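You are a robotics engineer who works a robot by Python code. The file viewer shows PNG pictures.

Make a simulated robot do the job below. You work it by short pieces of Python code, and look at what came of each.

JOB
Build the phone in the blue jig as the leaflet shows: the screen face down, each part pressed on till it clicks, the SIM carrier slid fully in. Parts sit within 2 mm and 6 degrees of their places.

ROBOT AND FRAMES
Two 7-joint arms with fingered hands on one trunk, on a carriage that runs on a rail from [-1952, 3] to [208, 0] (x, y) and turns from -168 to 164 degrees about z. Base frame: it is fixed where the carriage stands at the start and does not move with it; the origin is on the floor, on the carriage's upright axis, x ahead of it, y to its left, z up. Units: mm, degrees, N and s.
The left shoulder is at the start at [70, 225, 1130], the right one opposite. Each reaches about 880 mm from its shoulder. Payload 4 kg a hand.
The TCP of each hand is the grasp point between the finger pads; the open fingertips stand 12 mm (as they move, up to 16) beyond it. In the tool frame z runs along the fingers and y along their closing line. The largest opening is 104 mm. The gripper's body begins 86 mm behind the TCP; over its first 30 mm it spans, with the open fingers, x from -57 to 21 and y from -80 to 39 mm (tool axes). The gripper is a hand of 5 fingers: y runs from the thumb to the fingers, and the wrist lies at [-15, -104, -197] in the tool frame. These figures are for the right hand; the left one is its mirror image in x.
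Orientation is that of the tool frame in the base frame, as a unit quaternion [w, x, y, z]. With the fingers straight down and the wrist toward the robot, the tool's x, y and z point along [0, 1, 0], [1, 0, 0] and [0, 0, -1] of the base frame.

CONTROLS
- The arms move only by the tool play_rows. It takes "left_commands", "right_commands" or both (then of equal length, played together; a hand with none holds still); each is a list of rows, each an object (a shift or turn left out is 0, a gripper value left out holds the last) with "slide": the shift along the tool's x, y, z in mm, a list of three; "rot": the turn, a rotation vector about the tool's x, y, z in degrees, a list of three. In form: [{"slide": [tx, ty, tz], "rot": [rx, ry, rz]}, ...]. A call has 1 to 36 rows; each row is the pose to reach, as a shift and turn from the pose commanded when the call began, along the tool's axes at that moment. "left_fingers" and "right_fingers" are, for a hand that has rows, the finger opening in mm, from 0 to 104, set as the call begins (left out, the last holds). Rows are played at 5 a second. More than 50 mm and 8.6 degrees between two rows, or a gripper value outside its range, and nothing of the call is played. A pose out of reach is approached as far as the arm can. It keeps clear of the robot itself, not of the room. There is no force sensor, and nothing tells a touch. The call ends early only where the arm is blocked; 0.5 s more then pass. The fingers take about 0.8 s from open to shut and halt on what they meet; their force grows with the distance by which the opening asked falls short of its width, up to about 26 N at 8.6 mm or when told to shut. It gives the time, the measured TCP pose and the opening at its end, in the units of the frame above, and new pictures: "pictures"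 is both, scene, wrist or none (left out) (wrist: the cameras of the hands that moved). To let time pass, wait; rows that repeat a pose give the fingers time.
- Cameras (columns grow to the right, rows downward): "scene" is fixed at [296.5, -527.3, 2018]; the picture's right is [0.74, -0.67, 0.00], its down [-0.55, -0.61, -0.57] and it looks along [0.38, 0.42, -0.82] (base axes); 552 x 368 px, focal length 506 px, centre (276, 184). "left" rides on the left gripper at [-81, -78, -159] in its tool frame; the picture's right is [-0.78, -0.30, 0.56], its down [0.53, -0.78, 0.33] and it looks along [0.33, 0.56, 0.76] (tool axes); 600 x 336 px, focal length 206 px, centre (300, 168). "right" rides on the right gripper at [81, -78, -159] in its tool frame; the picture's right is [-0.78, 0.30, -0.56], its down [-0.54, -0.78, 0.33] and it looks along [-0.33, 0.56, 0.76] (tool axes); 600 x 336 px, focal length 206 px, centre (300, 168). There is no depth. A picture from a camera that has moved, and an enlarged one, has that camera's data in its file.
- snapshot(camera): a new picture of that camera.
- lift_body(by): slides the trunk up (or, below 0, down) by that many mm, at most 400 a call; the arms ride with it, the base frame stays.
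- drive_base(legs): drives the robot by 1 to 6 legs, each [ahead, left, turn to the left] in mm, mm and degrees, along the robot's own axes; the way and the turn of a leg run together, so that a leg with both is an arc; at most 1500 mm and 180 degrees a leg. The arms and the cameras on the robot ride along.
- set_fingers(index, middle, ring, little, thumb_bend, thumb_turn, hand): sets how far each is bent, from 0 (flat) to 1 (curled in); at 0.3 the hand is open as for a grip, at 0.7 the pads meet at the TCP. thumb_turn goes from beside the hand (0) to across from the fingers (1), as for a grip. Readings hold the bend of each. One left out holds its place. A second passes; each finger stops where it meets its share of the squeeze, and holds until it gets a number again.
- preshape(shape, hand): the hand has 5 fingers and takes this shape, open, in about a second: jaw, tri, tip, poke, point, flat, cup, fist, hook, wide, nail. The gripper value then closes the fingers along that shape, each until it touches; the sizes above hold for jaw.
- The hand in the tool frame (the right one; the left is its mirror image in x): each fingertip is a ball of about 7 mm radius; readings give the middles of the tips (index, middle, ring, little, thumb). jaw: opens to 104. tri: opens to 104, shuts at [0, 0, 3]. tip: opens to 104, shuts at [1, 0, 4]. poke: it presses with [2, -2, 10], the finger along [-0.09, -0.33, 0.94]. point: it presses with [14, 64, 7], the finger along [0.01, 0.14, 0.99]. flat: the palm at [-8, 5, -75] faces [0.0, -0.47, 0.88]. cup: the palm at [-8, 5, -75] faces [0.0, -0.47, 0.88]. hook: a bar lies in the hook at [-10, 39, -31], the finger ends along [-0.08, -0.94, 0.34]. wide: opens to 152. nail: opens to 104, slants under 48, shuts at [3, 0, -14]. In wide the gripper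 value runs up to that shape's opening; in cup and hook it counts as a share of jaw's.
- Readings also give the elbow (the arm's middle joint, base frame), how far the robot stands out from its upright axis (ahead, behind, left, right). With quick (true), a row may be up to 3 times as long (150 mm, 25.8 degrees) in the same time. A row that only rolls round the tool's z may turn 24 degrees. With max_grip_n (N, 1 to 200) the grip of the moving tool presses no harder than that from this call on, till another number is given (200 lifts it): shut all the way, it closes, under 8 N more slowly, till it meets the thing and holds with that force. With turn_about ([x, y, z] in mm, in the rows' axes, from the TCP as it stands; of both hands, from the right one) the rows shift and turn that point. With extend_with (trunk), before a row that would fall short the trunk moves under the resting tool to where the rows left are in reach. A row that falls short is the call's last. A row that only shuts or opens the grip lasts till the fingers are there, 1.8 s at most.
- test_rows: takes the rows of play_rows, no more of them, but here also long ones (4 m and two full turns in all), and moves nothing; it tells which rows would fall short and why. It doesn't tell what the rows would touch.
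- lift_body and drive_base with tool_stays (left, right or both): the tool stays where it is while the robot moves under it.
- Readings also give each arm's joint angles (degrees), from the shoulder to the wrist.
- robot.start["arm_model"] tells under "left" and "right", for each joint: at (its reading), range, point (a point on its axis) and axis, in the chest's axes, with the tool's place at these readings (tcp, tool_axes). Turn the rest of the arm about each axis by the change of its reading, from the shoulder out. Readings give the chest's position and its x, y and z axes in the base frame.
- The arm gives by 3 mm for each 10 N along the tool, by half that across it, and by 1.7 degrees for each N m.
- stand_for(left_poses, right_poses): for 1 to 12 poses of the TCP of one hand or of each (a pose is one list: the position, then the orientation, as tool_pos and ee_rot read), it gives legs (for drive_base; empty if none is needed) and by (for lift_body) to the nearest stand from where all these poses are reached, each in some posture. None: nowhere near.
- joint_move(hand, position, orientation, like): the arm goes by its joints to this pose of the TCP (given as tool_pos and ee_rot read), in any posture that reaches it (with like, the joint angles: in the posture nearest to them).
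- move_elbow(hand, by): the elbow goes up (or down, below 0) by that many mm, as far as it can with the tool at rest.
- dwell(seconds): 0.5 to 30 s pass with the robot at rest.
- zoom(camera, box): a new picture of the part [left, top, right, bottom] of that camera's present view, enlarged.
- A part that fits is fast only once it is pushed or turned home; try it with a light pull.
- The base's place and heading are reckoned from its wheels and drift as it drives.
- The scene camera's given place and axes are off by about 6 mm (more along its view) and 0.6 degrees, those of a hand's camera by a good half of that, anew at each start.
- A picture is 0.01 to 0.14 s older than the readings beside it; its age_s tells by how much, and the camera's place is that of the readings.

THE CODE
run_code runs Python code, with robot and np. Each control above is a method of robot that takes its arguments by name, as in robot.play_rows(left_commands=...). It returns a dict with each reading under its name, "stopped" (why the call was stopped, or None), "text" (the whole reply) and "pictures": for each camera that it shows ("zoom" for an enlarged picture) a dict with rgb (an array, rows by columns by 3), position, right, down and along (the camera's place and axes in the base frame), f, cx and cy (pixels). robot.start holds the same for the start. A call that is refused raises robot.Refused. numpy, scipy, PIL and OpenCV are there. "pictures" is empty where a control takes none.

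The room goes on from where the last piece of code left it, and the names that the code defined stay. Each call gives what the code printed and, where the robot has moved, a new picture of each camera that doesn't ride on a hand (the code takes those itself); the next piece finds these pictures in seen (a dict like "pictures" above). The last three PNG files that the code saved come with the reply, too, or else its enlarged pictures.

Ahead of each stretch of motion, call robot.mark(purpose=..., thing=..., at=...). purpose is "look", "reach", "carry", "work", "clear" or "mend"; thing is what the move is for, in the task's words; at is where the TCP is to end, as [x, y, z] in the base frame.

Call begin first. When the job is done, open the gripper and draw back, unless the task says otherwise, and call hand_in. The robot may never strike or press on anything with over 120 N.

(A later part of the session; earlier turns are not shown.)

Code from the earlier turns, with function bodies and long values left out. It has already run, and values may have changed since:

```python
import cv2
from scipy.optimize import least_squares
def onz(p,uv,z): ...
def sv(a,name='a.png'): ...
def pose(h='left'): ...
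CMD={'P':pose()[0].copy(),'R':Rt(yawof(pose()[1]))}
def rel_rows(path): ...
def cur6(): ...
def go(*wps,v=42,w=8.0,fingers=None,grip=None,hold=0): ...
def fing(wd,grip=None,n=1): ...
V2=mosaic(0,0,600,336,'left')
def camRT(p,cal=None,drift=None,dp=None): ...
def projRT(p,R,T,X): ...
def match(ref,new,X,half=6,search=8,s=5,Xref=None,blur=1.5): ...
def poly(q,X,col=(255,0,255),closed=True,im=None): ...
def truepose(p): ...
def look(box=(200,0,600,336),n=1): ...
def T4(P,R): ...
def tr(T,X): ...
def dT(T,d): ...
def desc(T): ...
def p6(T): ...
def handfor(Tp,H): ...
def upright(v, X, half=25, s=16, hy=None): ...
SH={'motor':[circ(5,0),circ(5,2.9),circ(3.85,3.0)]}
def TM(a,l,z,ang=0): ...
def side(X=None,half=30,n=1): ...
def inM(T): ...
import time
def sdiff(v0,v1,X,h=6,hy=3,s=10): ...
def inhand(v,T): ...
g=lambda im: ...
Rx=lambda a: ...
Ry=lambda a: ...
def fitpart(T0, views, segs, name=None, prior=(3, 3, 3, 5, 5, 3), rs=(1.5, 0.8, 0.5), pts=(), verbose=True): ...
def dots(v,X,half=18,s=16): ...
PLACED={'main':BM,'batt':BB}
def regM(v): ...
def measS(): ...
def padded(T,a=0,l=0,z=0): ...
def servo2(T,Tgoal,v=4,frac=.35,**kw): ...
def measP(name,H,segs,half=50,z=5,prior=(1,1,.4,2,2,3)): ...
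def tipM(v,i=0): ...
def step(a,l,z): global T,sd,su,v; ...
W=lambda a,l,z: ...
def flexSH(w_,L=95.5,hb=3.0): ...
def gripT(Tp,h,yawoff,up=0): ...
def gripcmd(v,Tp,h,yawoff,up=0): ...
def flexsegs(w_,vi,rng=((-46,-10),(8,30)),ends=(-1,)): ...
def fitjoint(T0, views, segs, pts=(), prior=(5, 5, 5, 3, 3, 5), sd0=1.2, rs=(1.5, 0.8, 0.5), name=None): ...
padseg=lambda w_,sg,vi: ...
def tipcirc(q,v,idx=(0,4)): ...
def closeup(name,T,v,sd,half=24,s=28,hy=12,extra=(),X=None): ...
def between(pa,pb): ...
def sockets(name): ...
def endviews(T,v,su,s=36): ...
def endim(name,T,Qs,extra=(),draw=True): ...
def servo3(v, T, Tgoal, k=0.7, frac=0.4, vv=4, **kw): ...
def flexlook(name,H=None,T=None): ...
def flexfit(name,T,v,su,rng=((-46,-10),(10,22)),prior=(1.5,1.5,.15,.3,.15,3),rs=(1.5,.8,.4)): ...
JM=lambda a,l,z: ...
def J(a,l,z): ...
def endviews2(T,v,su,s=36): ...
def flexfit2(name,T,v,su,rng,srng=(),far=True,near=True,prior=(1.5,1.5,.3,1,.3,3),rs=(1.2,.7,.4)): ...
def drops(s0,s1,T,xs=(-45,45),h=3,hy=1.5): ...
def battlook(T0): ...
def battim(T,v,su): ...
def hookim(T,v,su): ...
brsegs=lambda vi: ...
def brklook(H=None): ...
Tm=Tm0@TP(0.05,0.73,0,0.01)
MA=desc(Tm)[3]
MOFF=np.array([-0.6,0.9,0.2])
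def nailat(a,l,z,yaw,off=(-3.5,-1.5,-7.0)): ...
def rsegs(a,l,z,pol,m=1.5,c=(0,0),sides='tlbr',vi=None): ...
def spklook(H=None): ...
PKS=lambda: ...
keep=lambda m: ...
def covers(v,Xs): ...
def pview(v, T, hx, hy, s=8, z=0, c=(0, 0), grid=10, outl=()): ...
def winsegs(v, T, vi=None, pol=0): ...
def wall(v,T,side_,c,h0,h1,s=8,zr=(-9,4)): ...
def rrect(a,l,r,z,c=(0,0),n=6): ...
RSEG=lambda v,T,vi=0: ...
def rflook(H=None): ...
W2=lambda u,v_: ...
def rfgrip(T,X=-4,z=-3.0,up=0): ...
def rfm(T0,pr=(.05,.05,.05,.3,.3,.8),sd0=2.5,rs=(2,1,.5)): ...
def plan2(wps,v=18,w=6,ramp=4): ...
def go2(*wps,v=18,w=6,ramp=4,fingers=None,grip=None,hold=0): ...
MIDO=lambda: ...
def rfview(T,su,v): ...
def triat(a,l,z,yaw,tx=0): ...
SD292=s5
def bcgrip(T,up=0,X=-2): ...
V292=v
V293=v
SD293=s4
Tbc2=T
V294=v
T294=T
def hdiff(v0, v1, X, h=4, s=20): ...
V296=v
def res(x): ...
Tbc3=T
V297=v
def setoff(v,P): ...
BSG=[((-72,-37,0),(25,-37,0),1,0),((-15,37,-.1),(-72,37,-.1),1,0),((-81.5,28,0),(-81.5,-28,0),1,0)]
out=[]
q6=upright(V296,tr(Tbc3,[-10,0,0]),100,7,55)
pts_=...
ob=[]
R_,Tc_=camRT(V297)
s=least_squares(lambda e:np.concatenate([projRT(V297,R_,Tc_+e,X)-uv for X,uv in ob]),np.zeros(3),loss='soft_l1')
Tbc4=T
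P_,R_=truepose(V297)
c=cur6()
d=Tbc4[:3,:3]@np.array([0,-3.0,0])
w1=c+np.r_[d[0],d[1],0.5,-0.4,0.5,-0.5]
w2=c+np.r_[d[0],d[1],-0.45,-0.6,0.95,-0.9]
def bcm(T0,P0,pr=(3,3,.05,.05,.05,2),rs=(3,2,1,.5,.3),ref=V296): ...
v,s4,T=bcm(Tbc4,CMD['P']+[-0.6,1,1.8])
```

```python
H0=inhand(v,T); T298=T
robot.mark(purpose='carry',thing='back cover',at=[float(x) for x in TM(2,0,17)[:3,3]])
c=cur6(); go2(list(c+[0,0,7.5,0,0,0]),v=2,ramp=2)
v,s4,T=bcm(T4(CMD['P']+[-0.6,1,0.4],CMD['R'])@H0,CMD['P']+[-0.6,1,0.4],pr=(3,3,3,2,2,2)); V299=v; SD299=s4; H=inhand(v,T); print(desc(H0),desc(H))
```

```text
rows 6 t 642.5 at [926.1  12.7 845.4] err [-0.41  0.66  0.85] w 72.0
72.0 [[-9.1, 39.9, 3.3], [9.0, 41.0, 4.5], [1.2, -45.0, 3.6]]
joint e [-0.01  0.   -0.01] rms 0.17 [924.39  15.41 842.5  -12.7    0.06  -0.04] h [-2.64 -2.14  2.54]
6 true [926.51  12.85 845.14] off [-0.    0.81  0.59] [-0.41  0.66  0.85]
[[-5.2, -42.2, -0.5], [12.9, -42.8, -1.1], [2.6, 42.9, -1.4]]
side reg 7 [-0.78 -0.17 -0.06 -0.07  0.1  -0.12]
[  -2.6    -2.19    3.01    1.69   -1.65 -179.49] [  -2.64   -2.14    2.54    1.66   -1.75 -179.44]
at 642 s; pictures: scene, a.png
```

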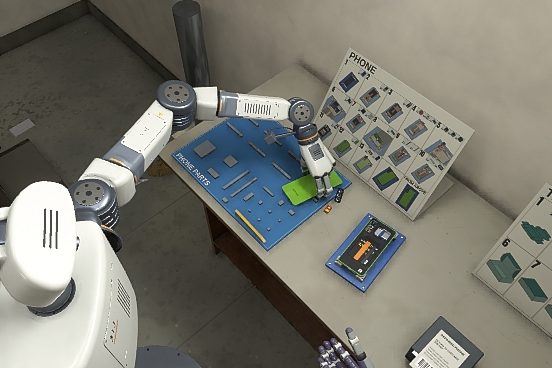

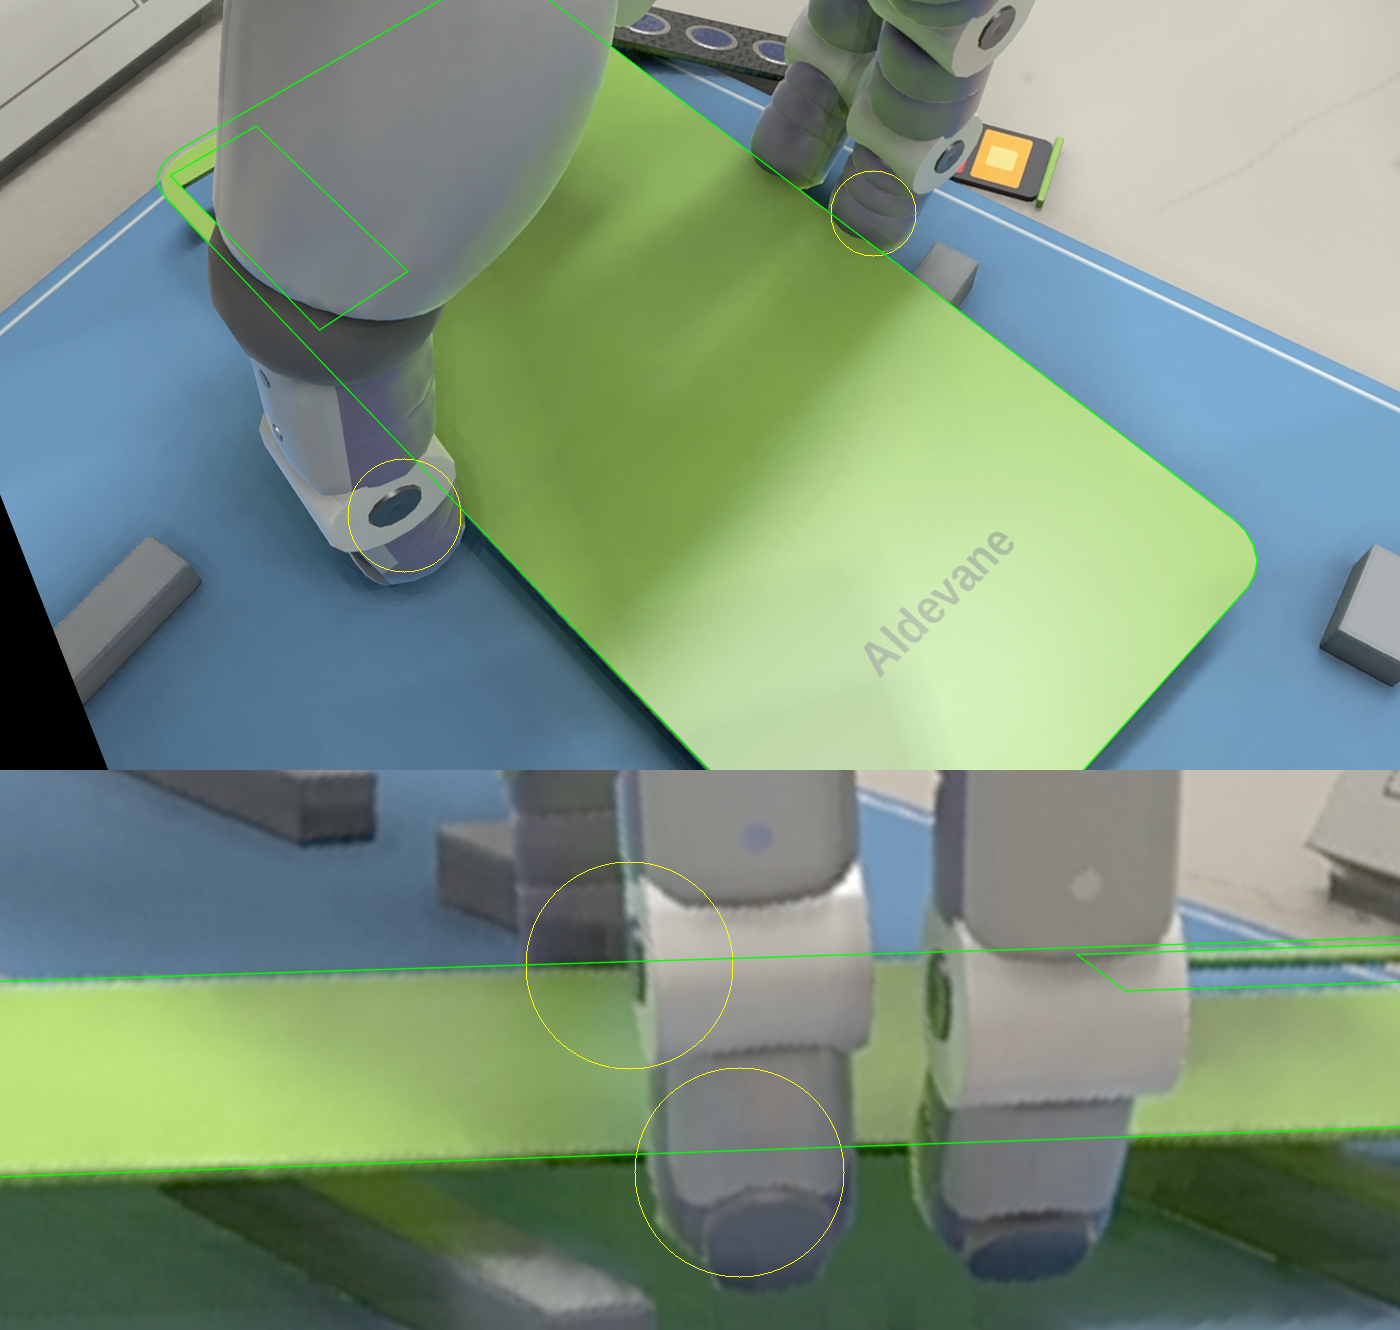

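```python
goal=handfor(TM(0,0,17,0),H); goal[:3]-=MOFF; print(goal,cur6()); c=cur6()
wps=[[918,-45,864,-96,c[4],c[5]],[897,-160,875,-84,goal[4],goal[5]],list(goal+[0.5,3,4.5,0,0,0]),list(goal)]
t_=robot.test_rows(left_commands=rel_rows(plan2(wps,15,5,5)))['text']; print(t_)
PLACED.pop('batt',None)
def bcview(T,su,v):
    RIM=[tr(Tm,rrect(163.6,74.6,7.3,7.85)),tr(Tm,rrect(166.6,77.6,8.8,7.45))]; out=[]
    for X_,hw in(([-70,-5,-3],42),([58,-30,-3],42)):
        q=upright(su,tr(T,X_),hw,14,16); q['rgb']=g(q['rgb'])
        for o in SH['back']: poly(q,tr(T,o),(255,0,0))
        for o in RIM: poly(q,o,(255,0,255))
        out.append(q['rgb'])
    q=upright(v,tr(T,[-10,10,0]),98,6,48); q['rgb']=g(q['rgb'])
    for o in SH['back']: poly(q,tr(T,o),(255,0,0))
    for o in RIM: poly(q,o,(255,0,255))
    return np.vstack(out+[q['rgb']])
if t_.startswith('every'):
    go2(*wps,v=15,w=5,ramp=5)
    v,sd,su,T=rflook(H); V300=v; SD300=sd; print(v['w'],inM(T))
    sv(bcview(T,su,v),'a.png')
```

```text
[ 889.98 -229.22  868.82  -80.08   -0.65    1.61] [ 926.51   12.04  844.55 -101.1    -0.65    1.6 ]
every row is in reach
left fingertips at the last pose, as now bent (base frame): [[888.0, -270.0, 866.0], [906.0, -267.0, 866.0], [911.0, -218.0, 932.0], [922.0, -216.0, 938.0], [883.0, -184.0, 866.0]]
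rows 22 t 647.0 at [ 888.9 -230.3  869.2] err [-1.08 -1.08  0.38] w 69.9
side reg 7 [-0.65 -0.33 -0.17 -0.05  0.1  -0.11]
updTm: too few 0
regM pts 3 inl 44 dp [ 0.41  2.42  0.44 -0.13  0.01 -0.14] true [ 889.31 -227.88  869.64] -cmd [-0.67  1.35  0.82]
69.9 [-0.01  0.46 17.63 -0.07  0.08  0.05]
at 647 s; pictures: scene, a.png
```

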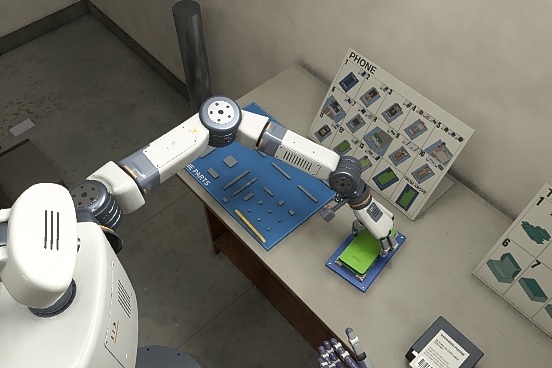

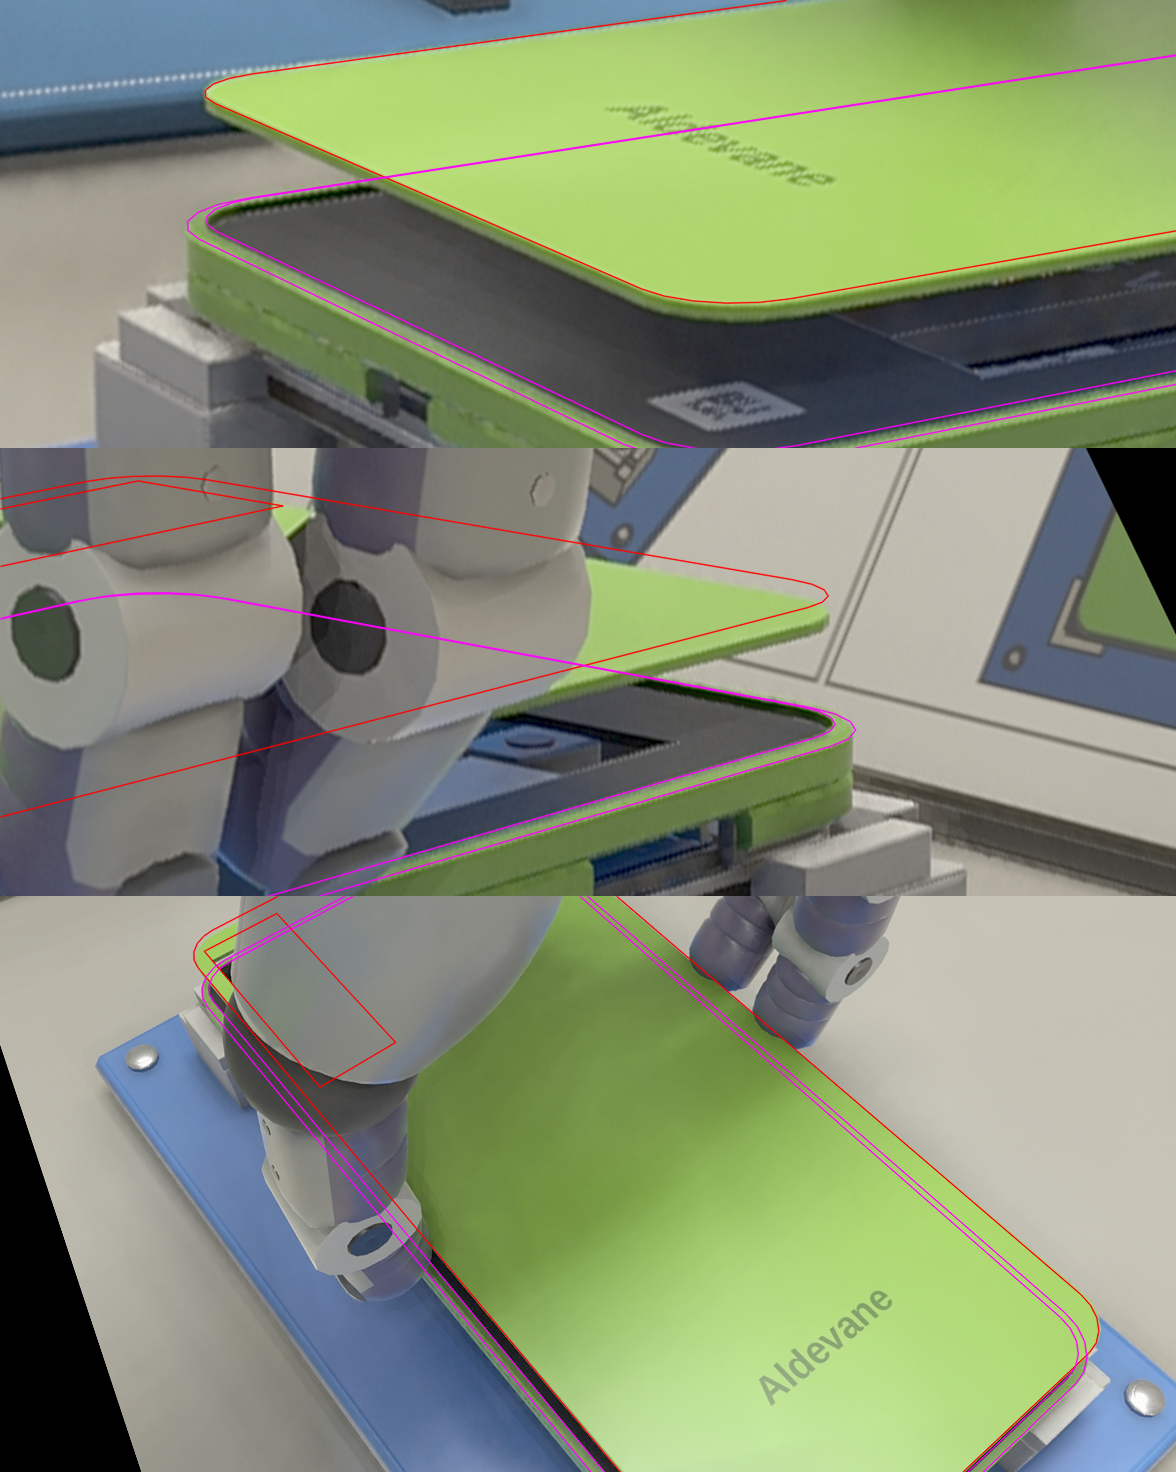

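```python
BS_side=[((-81.5,30,-.9),(-81.5,-30,-.9),0,1),((-73,-37,-.9),(-25,-37,-.9),0,1),((42,-37,-.9),(73,-37,-.9),0,1),((-30,37,0),(-73,37,0),0,1),((81.5,-29,0),(81.5,0,0),0,1)]
T=fitpart(T@T4([0,0,-.8],Ry(.5)@Rx(.5)),[v,su],BSG+BS_side,None,prior=(3,3,3,3,3,3),rs=(.8,.5,.3)); print(inM(T),inhand(v,T)[:3,3])
H=inhand(v,T)
servo3(v,T,TM(0,0,14.2,0),k=.6,vv=1.5,hold=1)
v,sd,su,T=rflook(H); V301=v; SD301=sd; print(v['w'],inM(T))
T=fitpart(T,[v,su],BSG+BS_side,None,prior=(3,3,3,3,3,3),rs=(1,.5,.3)); print(inM(T),inhand(v,T)[:3,3])
sv(bcview(T,su,v),'a.png')
```

```text
fitpart [] edges 8 rms 0.36 sd [0.04 0.05 0.03 0.04 0.02 0.06]
[-0.09  0.5  17.05 -0.02  0.44  0.39] [-2.74 -2.19  3.12]
t 647.9 at [ 890.2 -229.   867.7] err [0.13 0.42 1.32] rot err [-0.08  0.29  0.04] w 69.9
side reg 7 [-0.67 -0.03 -0.23 -0.05  0.11 -0.11]
updTm: too few 0
regM pts 3 inl 42 dp [-0.38  0.73 -0.59 -0.04 -0.09 -0.13] true [ 889.82 -228.27  867.11] -cmd [-0.25  1.16  0.74]
69.9 [ 0.38  0.02 14.49 -0.02  0.14 -0.13]
fitpart [] edges 8 rms 0.43 sd [0.04 0.06 0.03 0.05 0.02 0.08]
[ 0.36 -0.03 14.41  0.01  0.37 -0.8 ] [-2.77 -2.15  3.19]
at 648 s; pictures: scene, a.png
```

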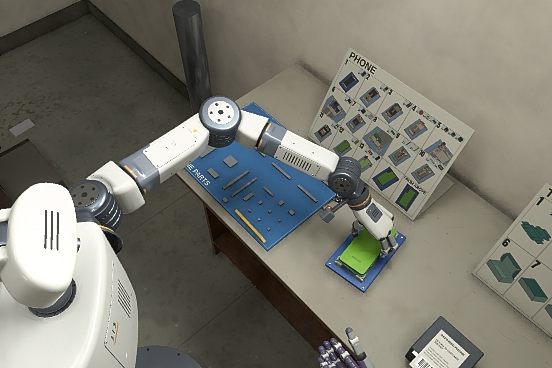

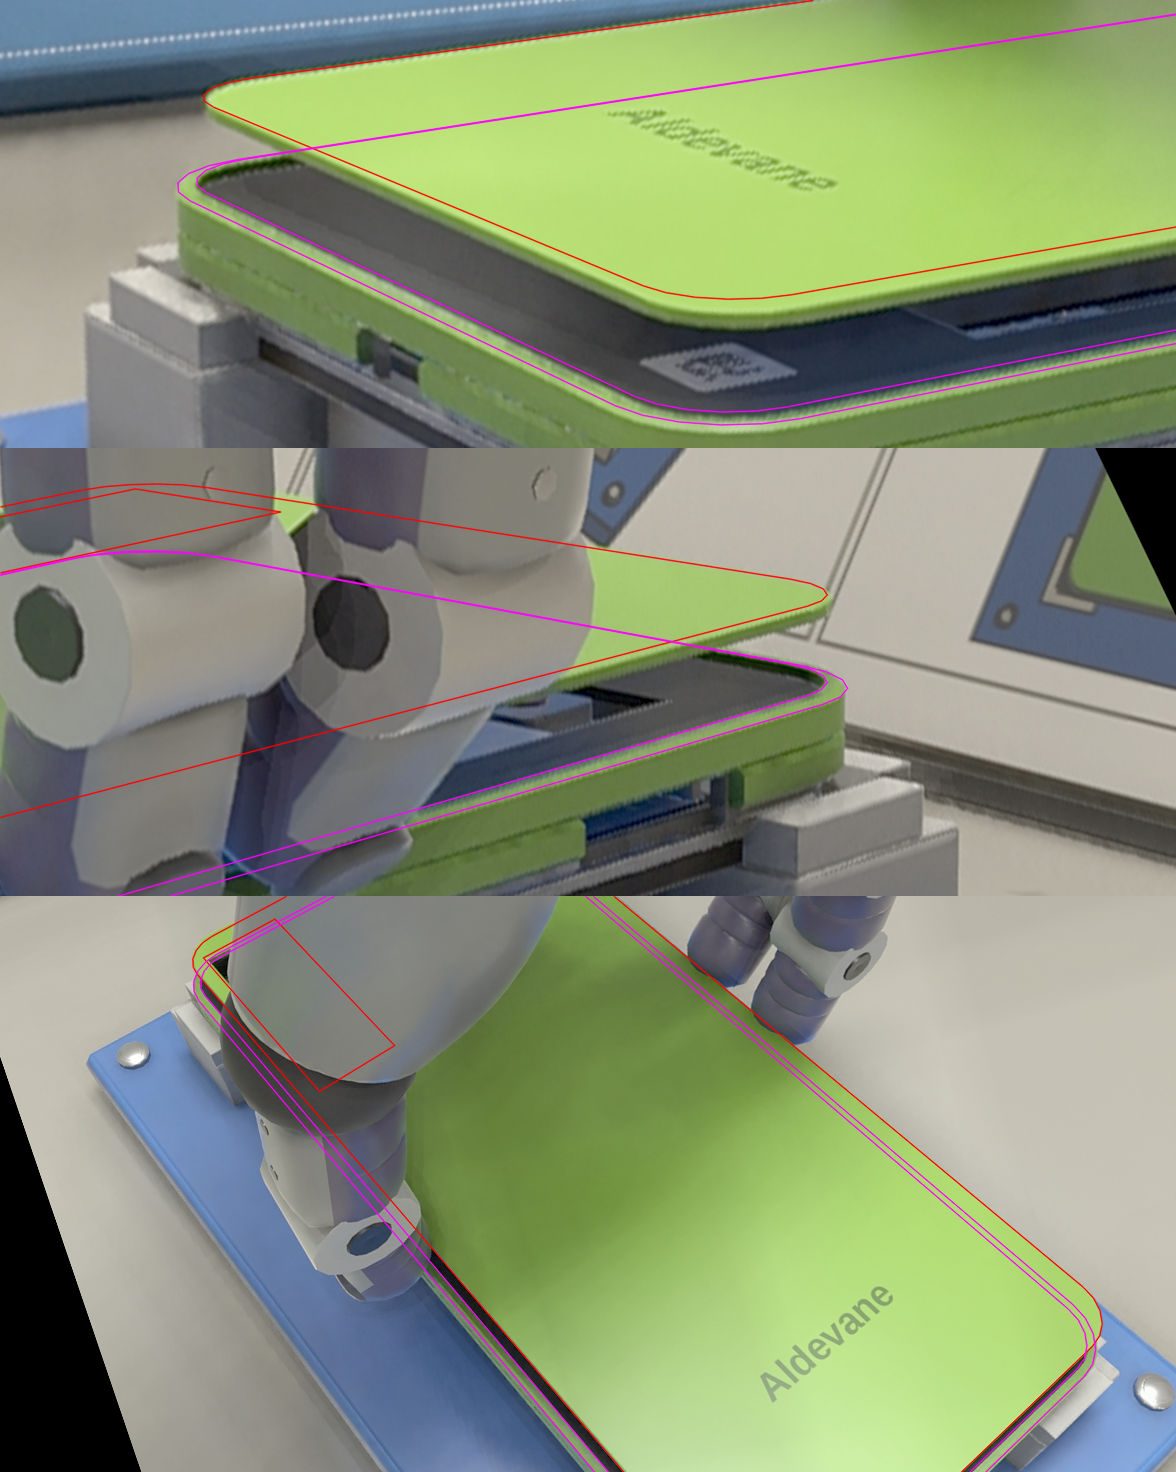

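```python
BS_side=[(A,B,1 if A[2]<0 else 0,i) for A,B,p,i in BS_side]
H=inhand(v,T); c=cur6()
go(list(c+JM(-0.45,0,-2.2)),v=1,grip=3,hold=1)
v,sd,su,T=rflook(H); V302=v; SD302=sd; print(v['w'],inM(T))
T=fitpart(T@T4([0,0,-.3],Rx(1)),[v,su],BSG+BS_side,None,prior=(3,3,3,3,3,3),rs=(1,.5,.3)); print(inM(T),inhand(v,T)[:3,3])
sv(bcview(T,su,v),'a.png')
```

```text
t 649.2 at [ 889.6 -229.7  865.3] err [-0.02 -0.21  1.12] rot err [0.04 0.3  0.04] w 74.1
side reg 7 [-0.86 -0.04 -0.01 -0.07  0.1  -0.11]
updTm: too few 0
regM pts 3 inl 44 dp [ 0.26  1.14  0.39 -0.05 -0.07 -0.15] true [ 889.86 -228.56  865.69] -cmd [0.25 0.93 1.51]
74.1 [ 0.36 -0.32 12.99 -0.    0.38 -0.7 ]
fitpart [] edges 7 rms 0.58 sd [0.04 0.08 0.03 0.07 0.03 0.1 ]
[ 0.39 -0.99 12.79 -0.08  0.13  0.94] [-2.77 -1.49  3.4 ]
at 649 s; pictures: scene, a.png
```

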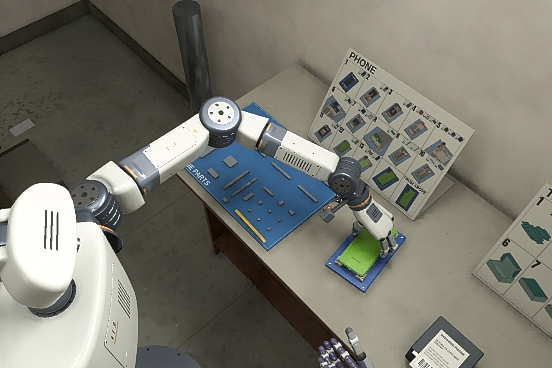

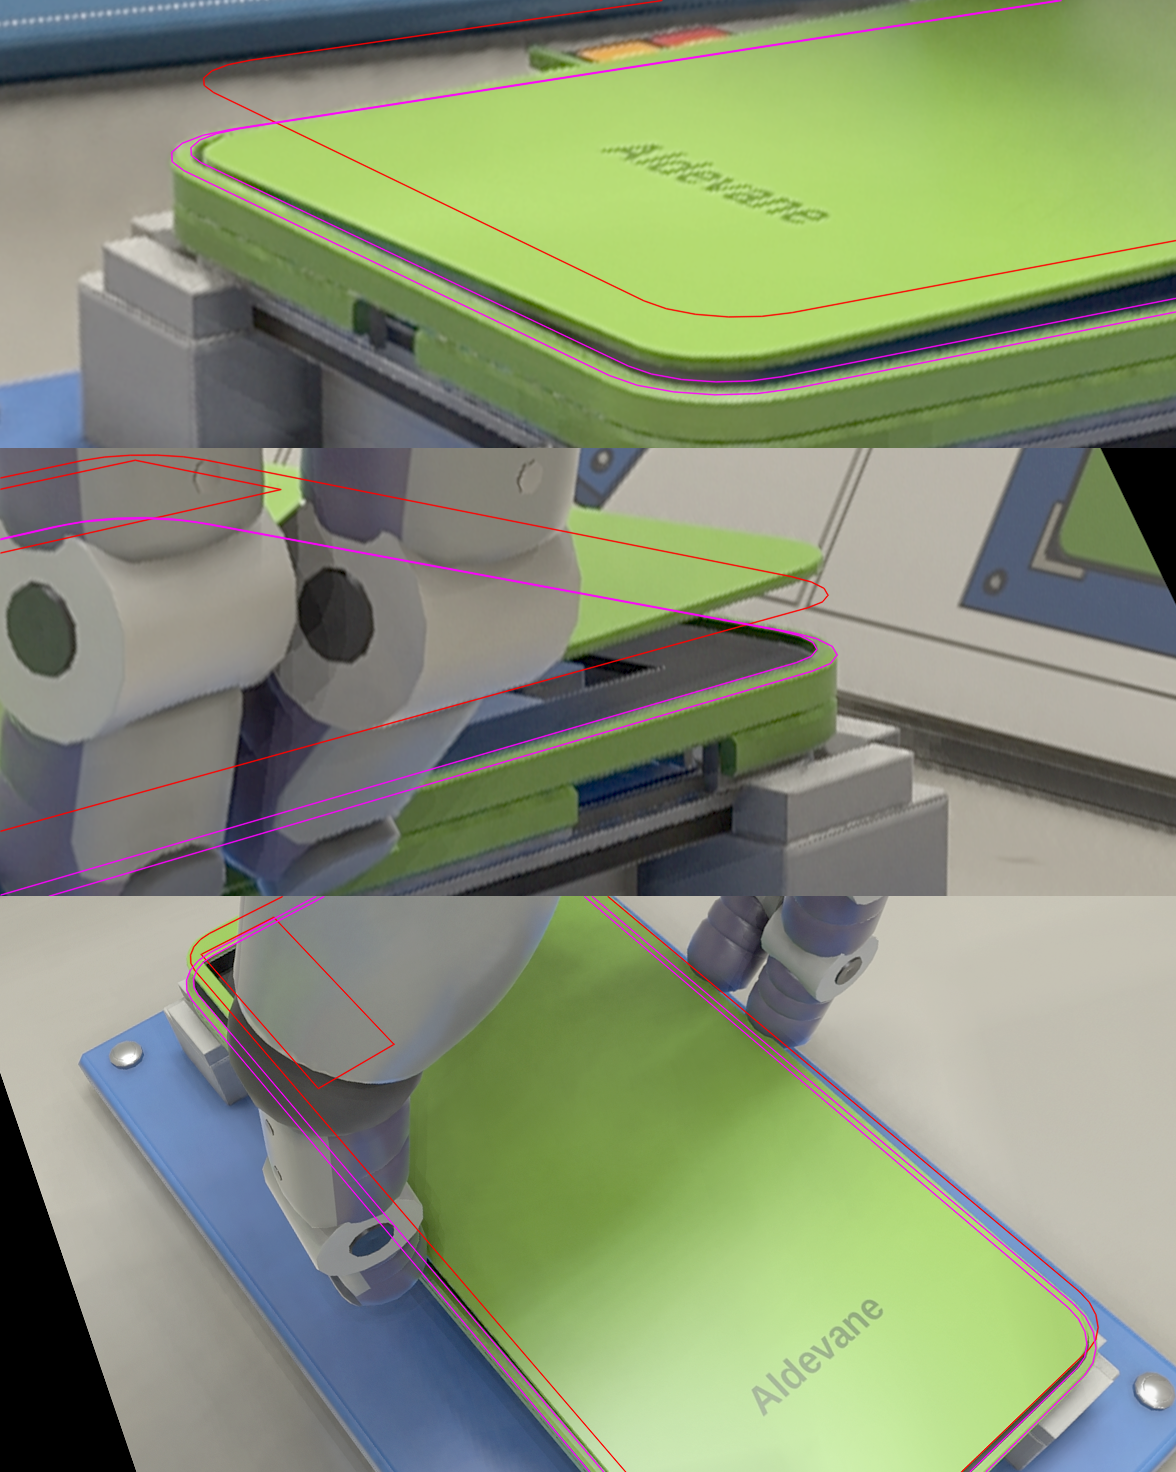

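```python
robot.mark(purpose='clear',thing='back cover',at=list(CMD['P']+[0,0,12]))
fing(80,4,n=2)
c=cur6(); w1=c+JM(-2,1,12); w1[3]=MA-90; w1[4:]=0
go(list(w1),v=5)
v,sd,su,_=rflook(); V303=v; SD303=sd; print(v['w'])
T=fitpart(TM(0,0,8.9,0),[v,su],BSG+[(A,B,0,i) for A,B,p,i in BS_side],None,prior=(3,3,1,1,1,3),rs=(1.5,1,.5,.3)); print(inM(T))
sv(bcview(T,su,v),'a.png')
```

```text
w 82.1 [[-9.5, 46.9, 4.3], [8.9, 46.9, 3.7], [24.7, -6.8, -56.8], [37.2, -9.0, -63.3], [-0.1, -48.5, 3.6]] [-0.32  0.89  1.12]
t 651.8 at [ 889.2 -229.   876.2] err [ 1.68 -0.22  0.02] rot err [ 0.13 -0.22  0.02] w 82.1
side reg 7 [-0.7  -0.09 -0.18 -0.06  0.11 -0.11]
updTm: too few 0
regM pts 3 inl 47 dp [-0.96  1.49  0.27 -0.1  -0.02  0.  ] true [ 888.24 -227.51  876.47] -cmd [0.72 1.26 0.29]
82.1
fitpart [] edges 8 rms 0.36 sd [0.06 0.06 0.03 0.05 0.02 0.08]
[ 0.09  0.32  9.27  0.59  0.13 -0.47]
at 652 s; pictures: scene, a.png
```

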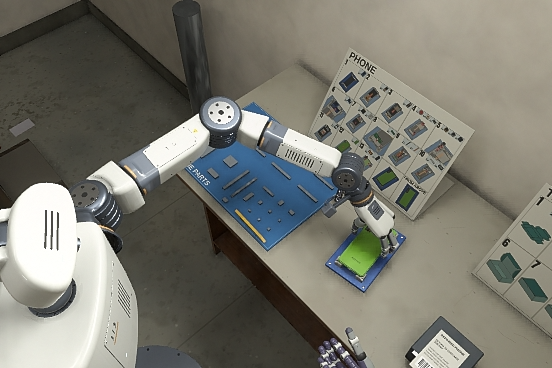

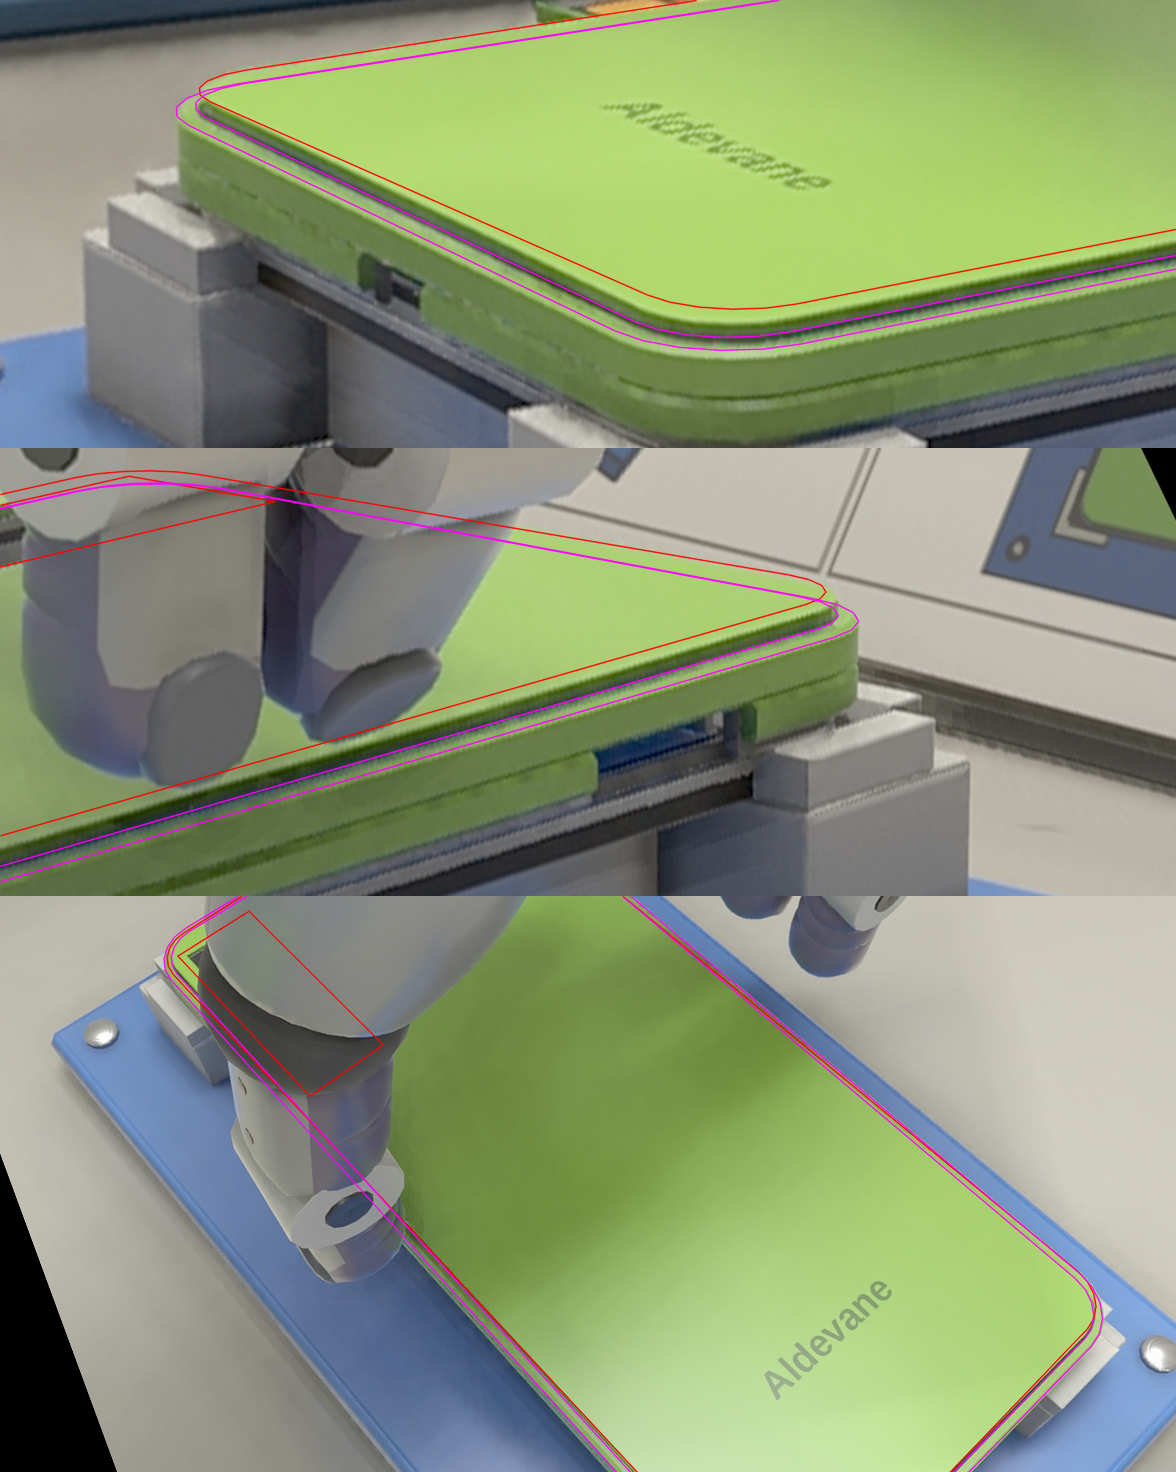

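```python
def corners(v,su,z=8.9):
    a=[pview(v,Tm,11,11,21,z=z,c=c,grid=5) for c in((76,31),(-76,31),(-76,-31))]
    b=[g(upright(su,TM(*c,7.5)[:3,3],11.02,21,7)['rgb']) for c in((-79,35),(-79,-35),(79,-35))]
    b=[cv2.resize(x,(a[0].shape[1],x.shape[0])) for x in b]
    c_=[pview(v,Tm,11,7,21,z=z,c=c,grid=2) for c in((-30,37),(-60,-37),(20,-37))]
    return np.vstack([np.hstack(a),np.hstack(b),np.hstack(c_)])
sv(corners(v,su),'a.png'); print(tr(np.linalg.inv(Tm),camRT(v)[1]))
```

```text
[-79.57  71.63 181.2 ]
at 652 s; pictures: a.png
```

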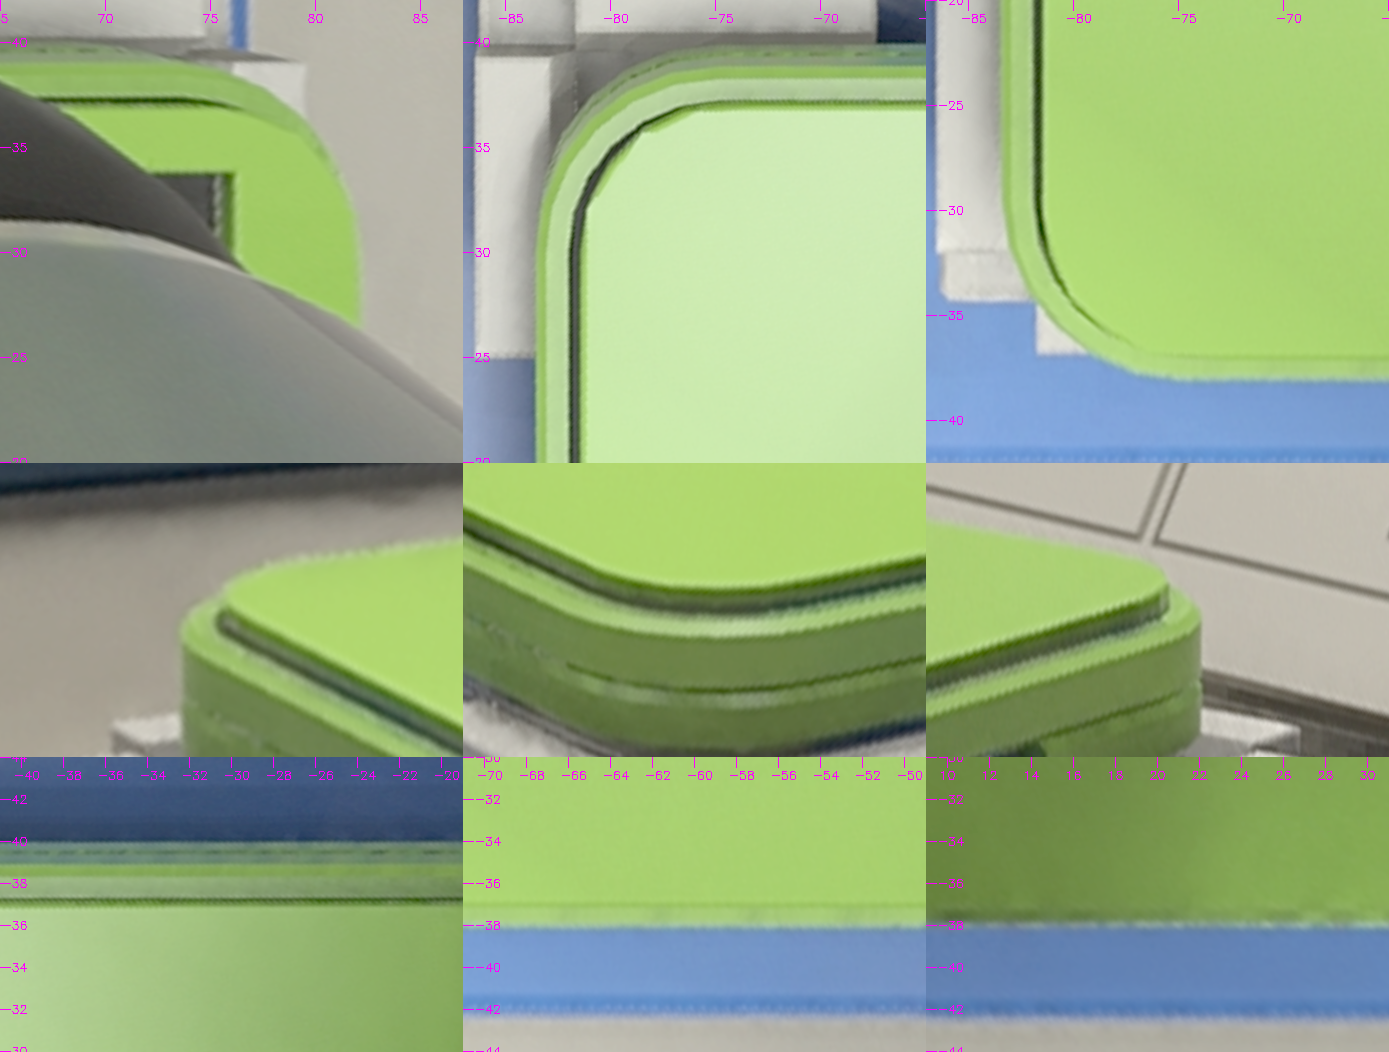

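```python
p=triat(0,0,8.9+7.7+1.5,MA-90,-0.4); c=cur6(); print(c,p)
robot.mark(purpose='work',thing='back cover',at=list(triat(0,0,7.7+7.7,MA-90)[:3]))
w0=(c+p)/2; w0[2]=c[2]-1.5
go(list(w0),list(p),v=1.5,fingers=40,grip=26,hold=1)
go(list(p+JM(0,0,-3.2)),v=1.2,hold=1)
v,sd,su,_=rflook(); V304=v; SD304=sd; print(v['w'],[tipM(v,i) for i in(0,1,4)])
CB=[(-79,35,0),(-55,0,0),(-79,-35,0),(79,-35,0)]
print([sdiff(SD303,sd,TM(*p_[:2],9.6)[:3,3],3,.9) for p_ in CB])
sv(corners(v,su,8.0),'a.png')
```

```text
[ 887.52 -228.78  876.18  -81.76    0.      0.  ] [ 887.14 -227.96  870.88  -81.76   -0.4     0.  ]
t 653.3 at [ 886.9 -226.9  872.4] err [-0.24  1.06  1.52] rot err [0.04 0.15 0.02] w 39.2
t 654.4 at [ 887.7 -228.5  870.4] err [ 0.57 -0.54  2.72] rot err [0.05 0.03 0.02] w 39.5
side reg 7 [-0.98 -0.03 -0.03 -0.06  0.08 -0.11]
updTm: too few 0
regM pts 3 inl 46 dp [ 1.77  0.5  -0.29 -0.13  0.02 -0.02] true [ 886.62 -226.92  869.81] -cmd [-0.51  1.04  2.13]
39.5 [array([ -8.48, -26.78,  15.76]), array([  9.42, -27.47,  16.07]), array([ 0.1 , 27.93, 16.9 ])]
[array([-0.95,  0.91,  0.95]), array([-0.03,  0.66,  0.94]), array([-0.19,  0.28,  1.  ]), array([-0.02, -0.09,  0.96])]
at 654 s; pictures: scene, a.png
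```

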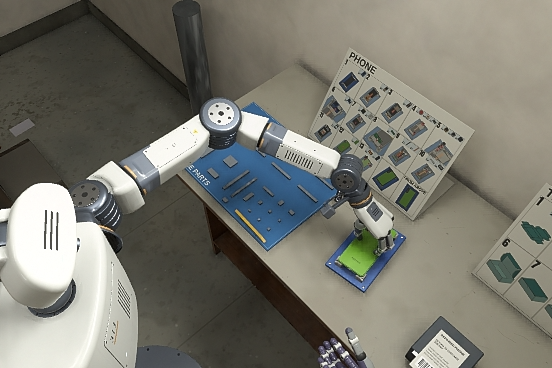

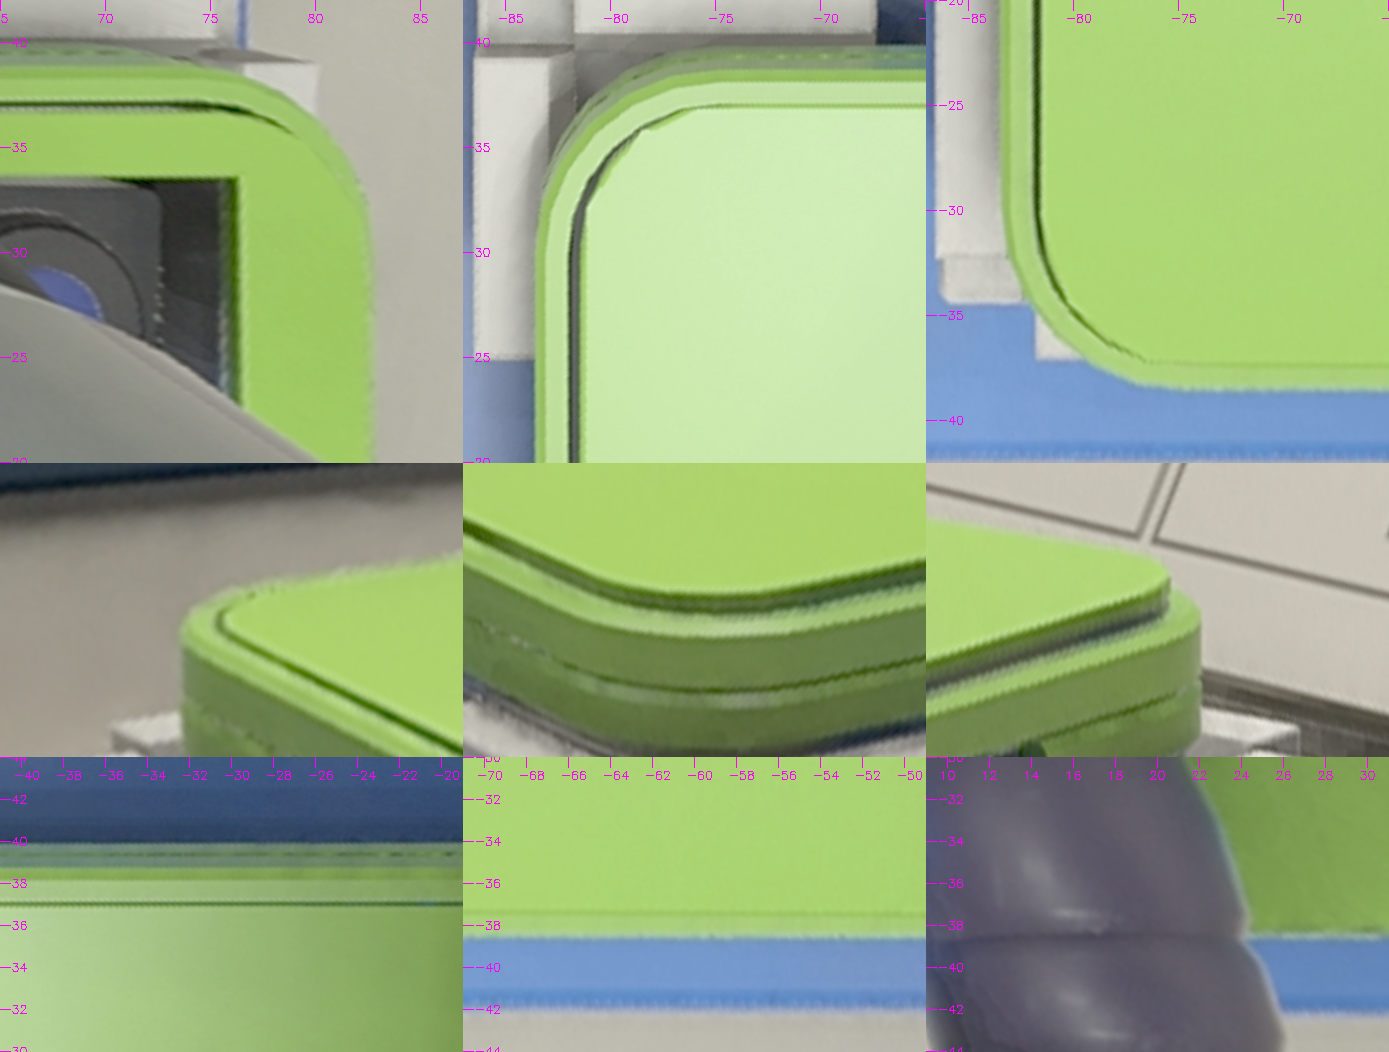

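```python
c=cur6(); w1=c+JM(-0.9,1.1,0.2); w1[3]+=0.3
go(list(w1),v=0.6,w=1,hold=1)
v,sd,su,_=rflook(); V305=v; SD305=sd; print(v['w'],[tipM(v,i) for i in(0,1,4)])
print([sdiff(SD303,sd,TM(*p_[:2],9.6)[:3,3],3,.9) for p_ in CB],[sdiff(SD303,sd,TM(*p_,4)[:3,3],3,1.5) for p_ in((-83,4.5),(50,-39))])
sv(corners(v,su,8.0),'a.png')
```

```text
t 655.9 at [ 886.6 -226.6  868.3] err [0.52 0.4  0.42] rot err [0.04 0.15 0.29] w 37.8
side reg 7 [-0.81 -0.11 -0.1  -0.05  0.1  -0.11]
updTm: too few 0
regM pts 3 inl 46 dp [-0.25  1.32  1.07 -0.11  0.01 -0.07] true [ 886.35 -225.28  869.37] -cmd [0.26 1.72 1.49]
37.8 [array([ -8.3 , -25.2 ,  15.39]), array([  9.61, -25.73,  15.68]), array([ 0.41, 28.2 , 17.21])]
[array([-1.5 ,  1.1 ,  0.97]), array([-0.32,  1.19,  0.98]), array([0.03, 1.  , 0.94]), array([1.29, 1.28, 0.86])] [array([-0.09,  0.04,  0.96]), array([-0.02,  0.  ,  0.99])]
at 656 s; pictures: scene, a.png
```

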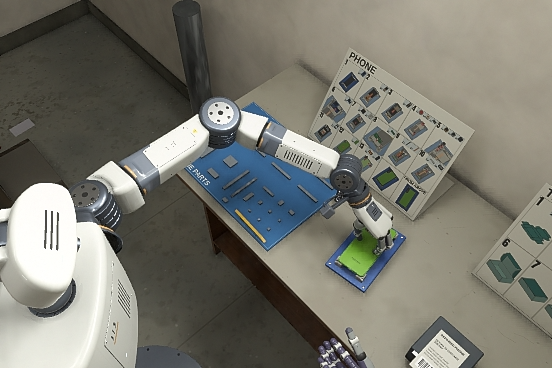

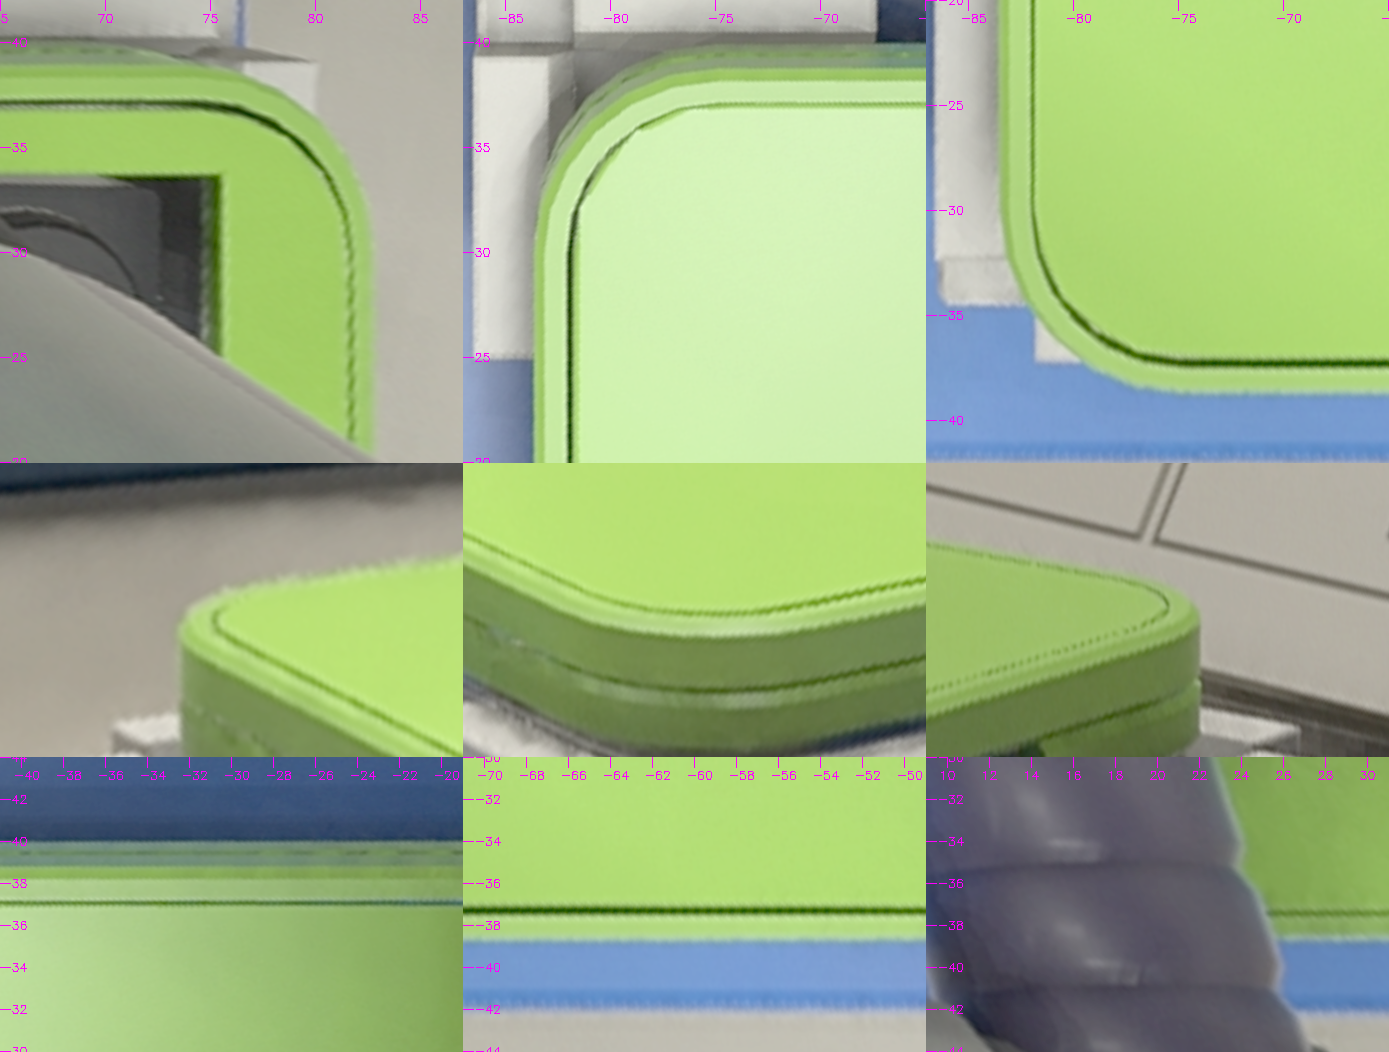

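```python
c=cur6(); go(list(c+JM(0.3,-0.4,-8.5)),v=2.2,hold=2)
w1=c+JM(0,0,4); w2=c+JM(6,16,28); w2[4]=0
robot.mark(purpose='clear',thing='back cover',at=list(w2[:3]))
go(list(w1),list(w2),v=9)
v,sd,su,_=rflook(); V306=v; SD306=sd
print([sdiff(SD305,sd,TM(*p_[:2],7.9)[:3,3],3,1.2) for p_ in CB])
sv(corners(v,su,8.0),'a.png')
# the SIM slot and the SIM tray, lens cover
q=upright(su,TM(57,-38,3)[:3,3],18,40,8); sv(g(q['rgb']),'b.png')
ims=[g(upright(w_,[903,-66,822],22,16,16)['rgb']) for w_ in(V292,V2)]; ims2=[g(upright(w_,[903,-66,822],22,16,8)['rgb']) for w_ in(SD293,SD292)]
sv(np.vstack([np.hstack(ims),np.hstack(ims2)]),'c.png')
```

```text
t 657.5 at [ 886.6 -228.2  868.4] err [ 0.18 -0.84  9.02] rot err [0.28 0.05 0.29] w 41.4
t 659.1 at [ 889.4 -209.5  896.2] err [-0.38  0.78  0.34] rot err [-0.47  0.08  0.07] w 40.0
side reg 7 [-0.8   0.12 -0.01 -0.05  0.1  -0.1 ]
updTm: too few 0
regM pts 3 inl 38 dp [-0.68  0.46  0.25 -0.06 -0.01  0.11] true [ 888.72 -209.04  896.45] -cmd [-1.06  1.24  0.59]
[array([-0.01, -0.02,  0.97]), array([0.02, 0.  , 0.98]), array([ 0.26, -0.03,  0.95]), array([-0.02, -0.01,  0.99])]
at 659 s; pictures: scene, a.png, b.png, c.png
```

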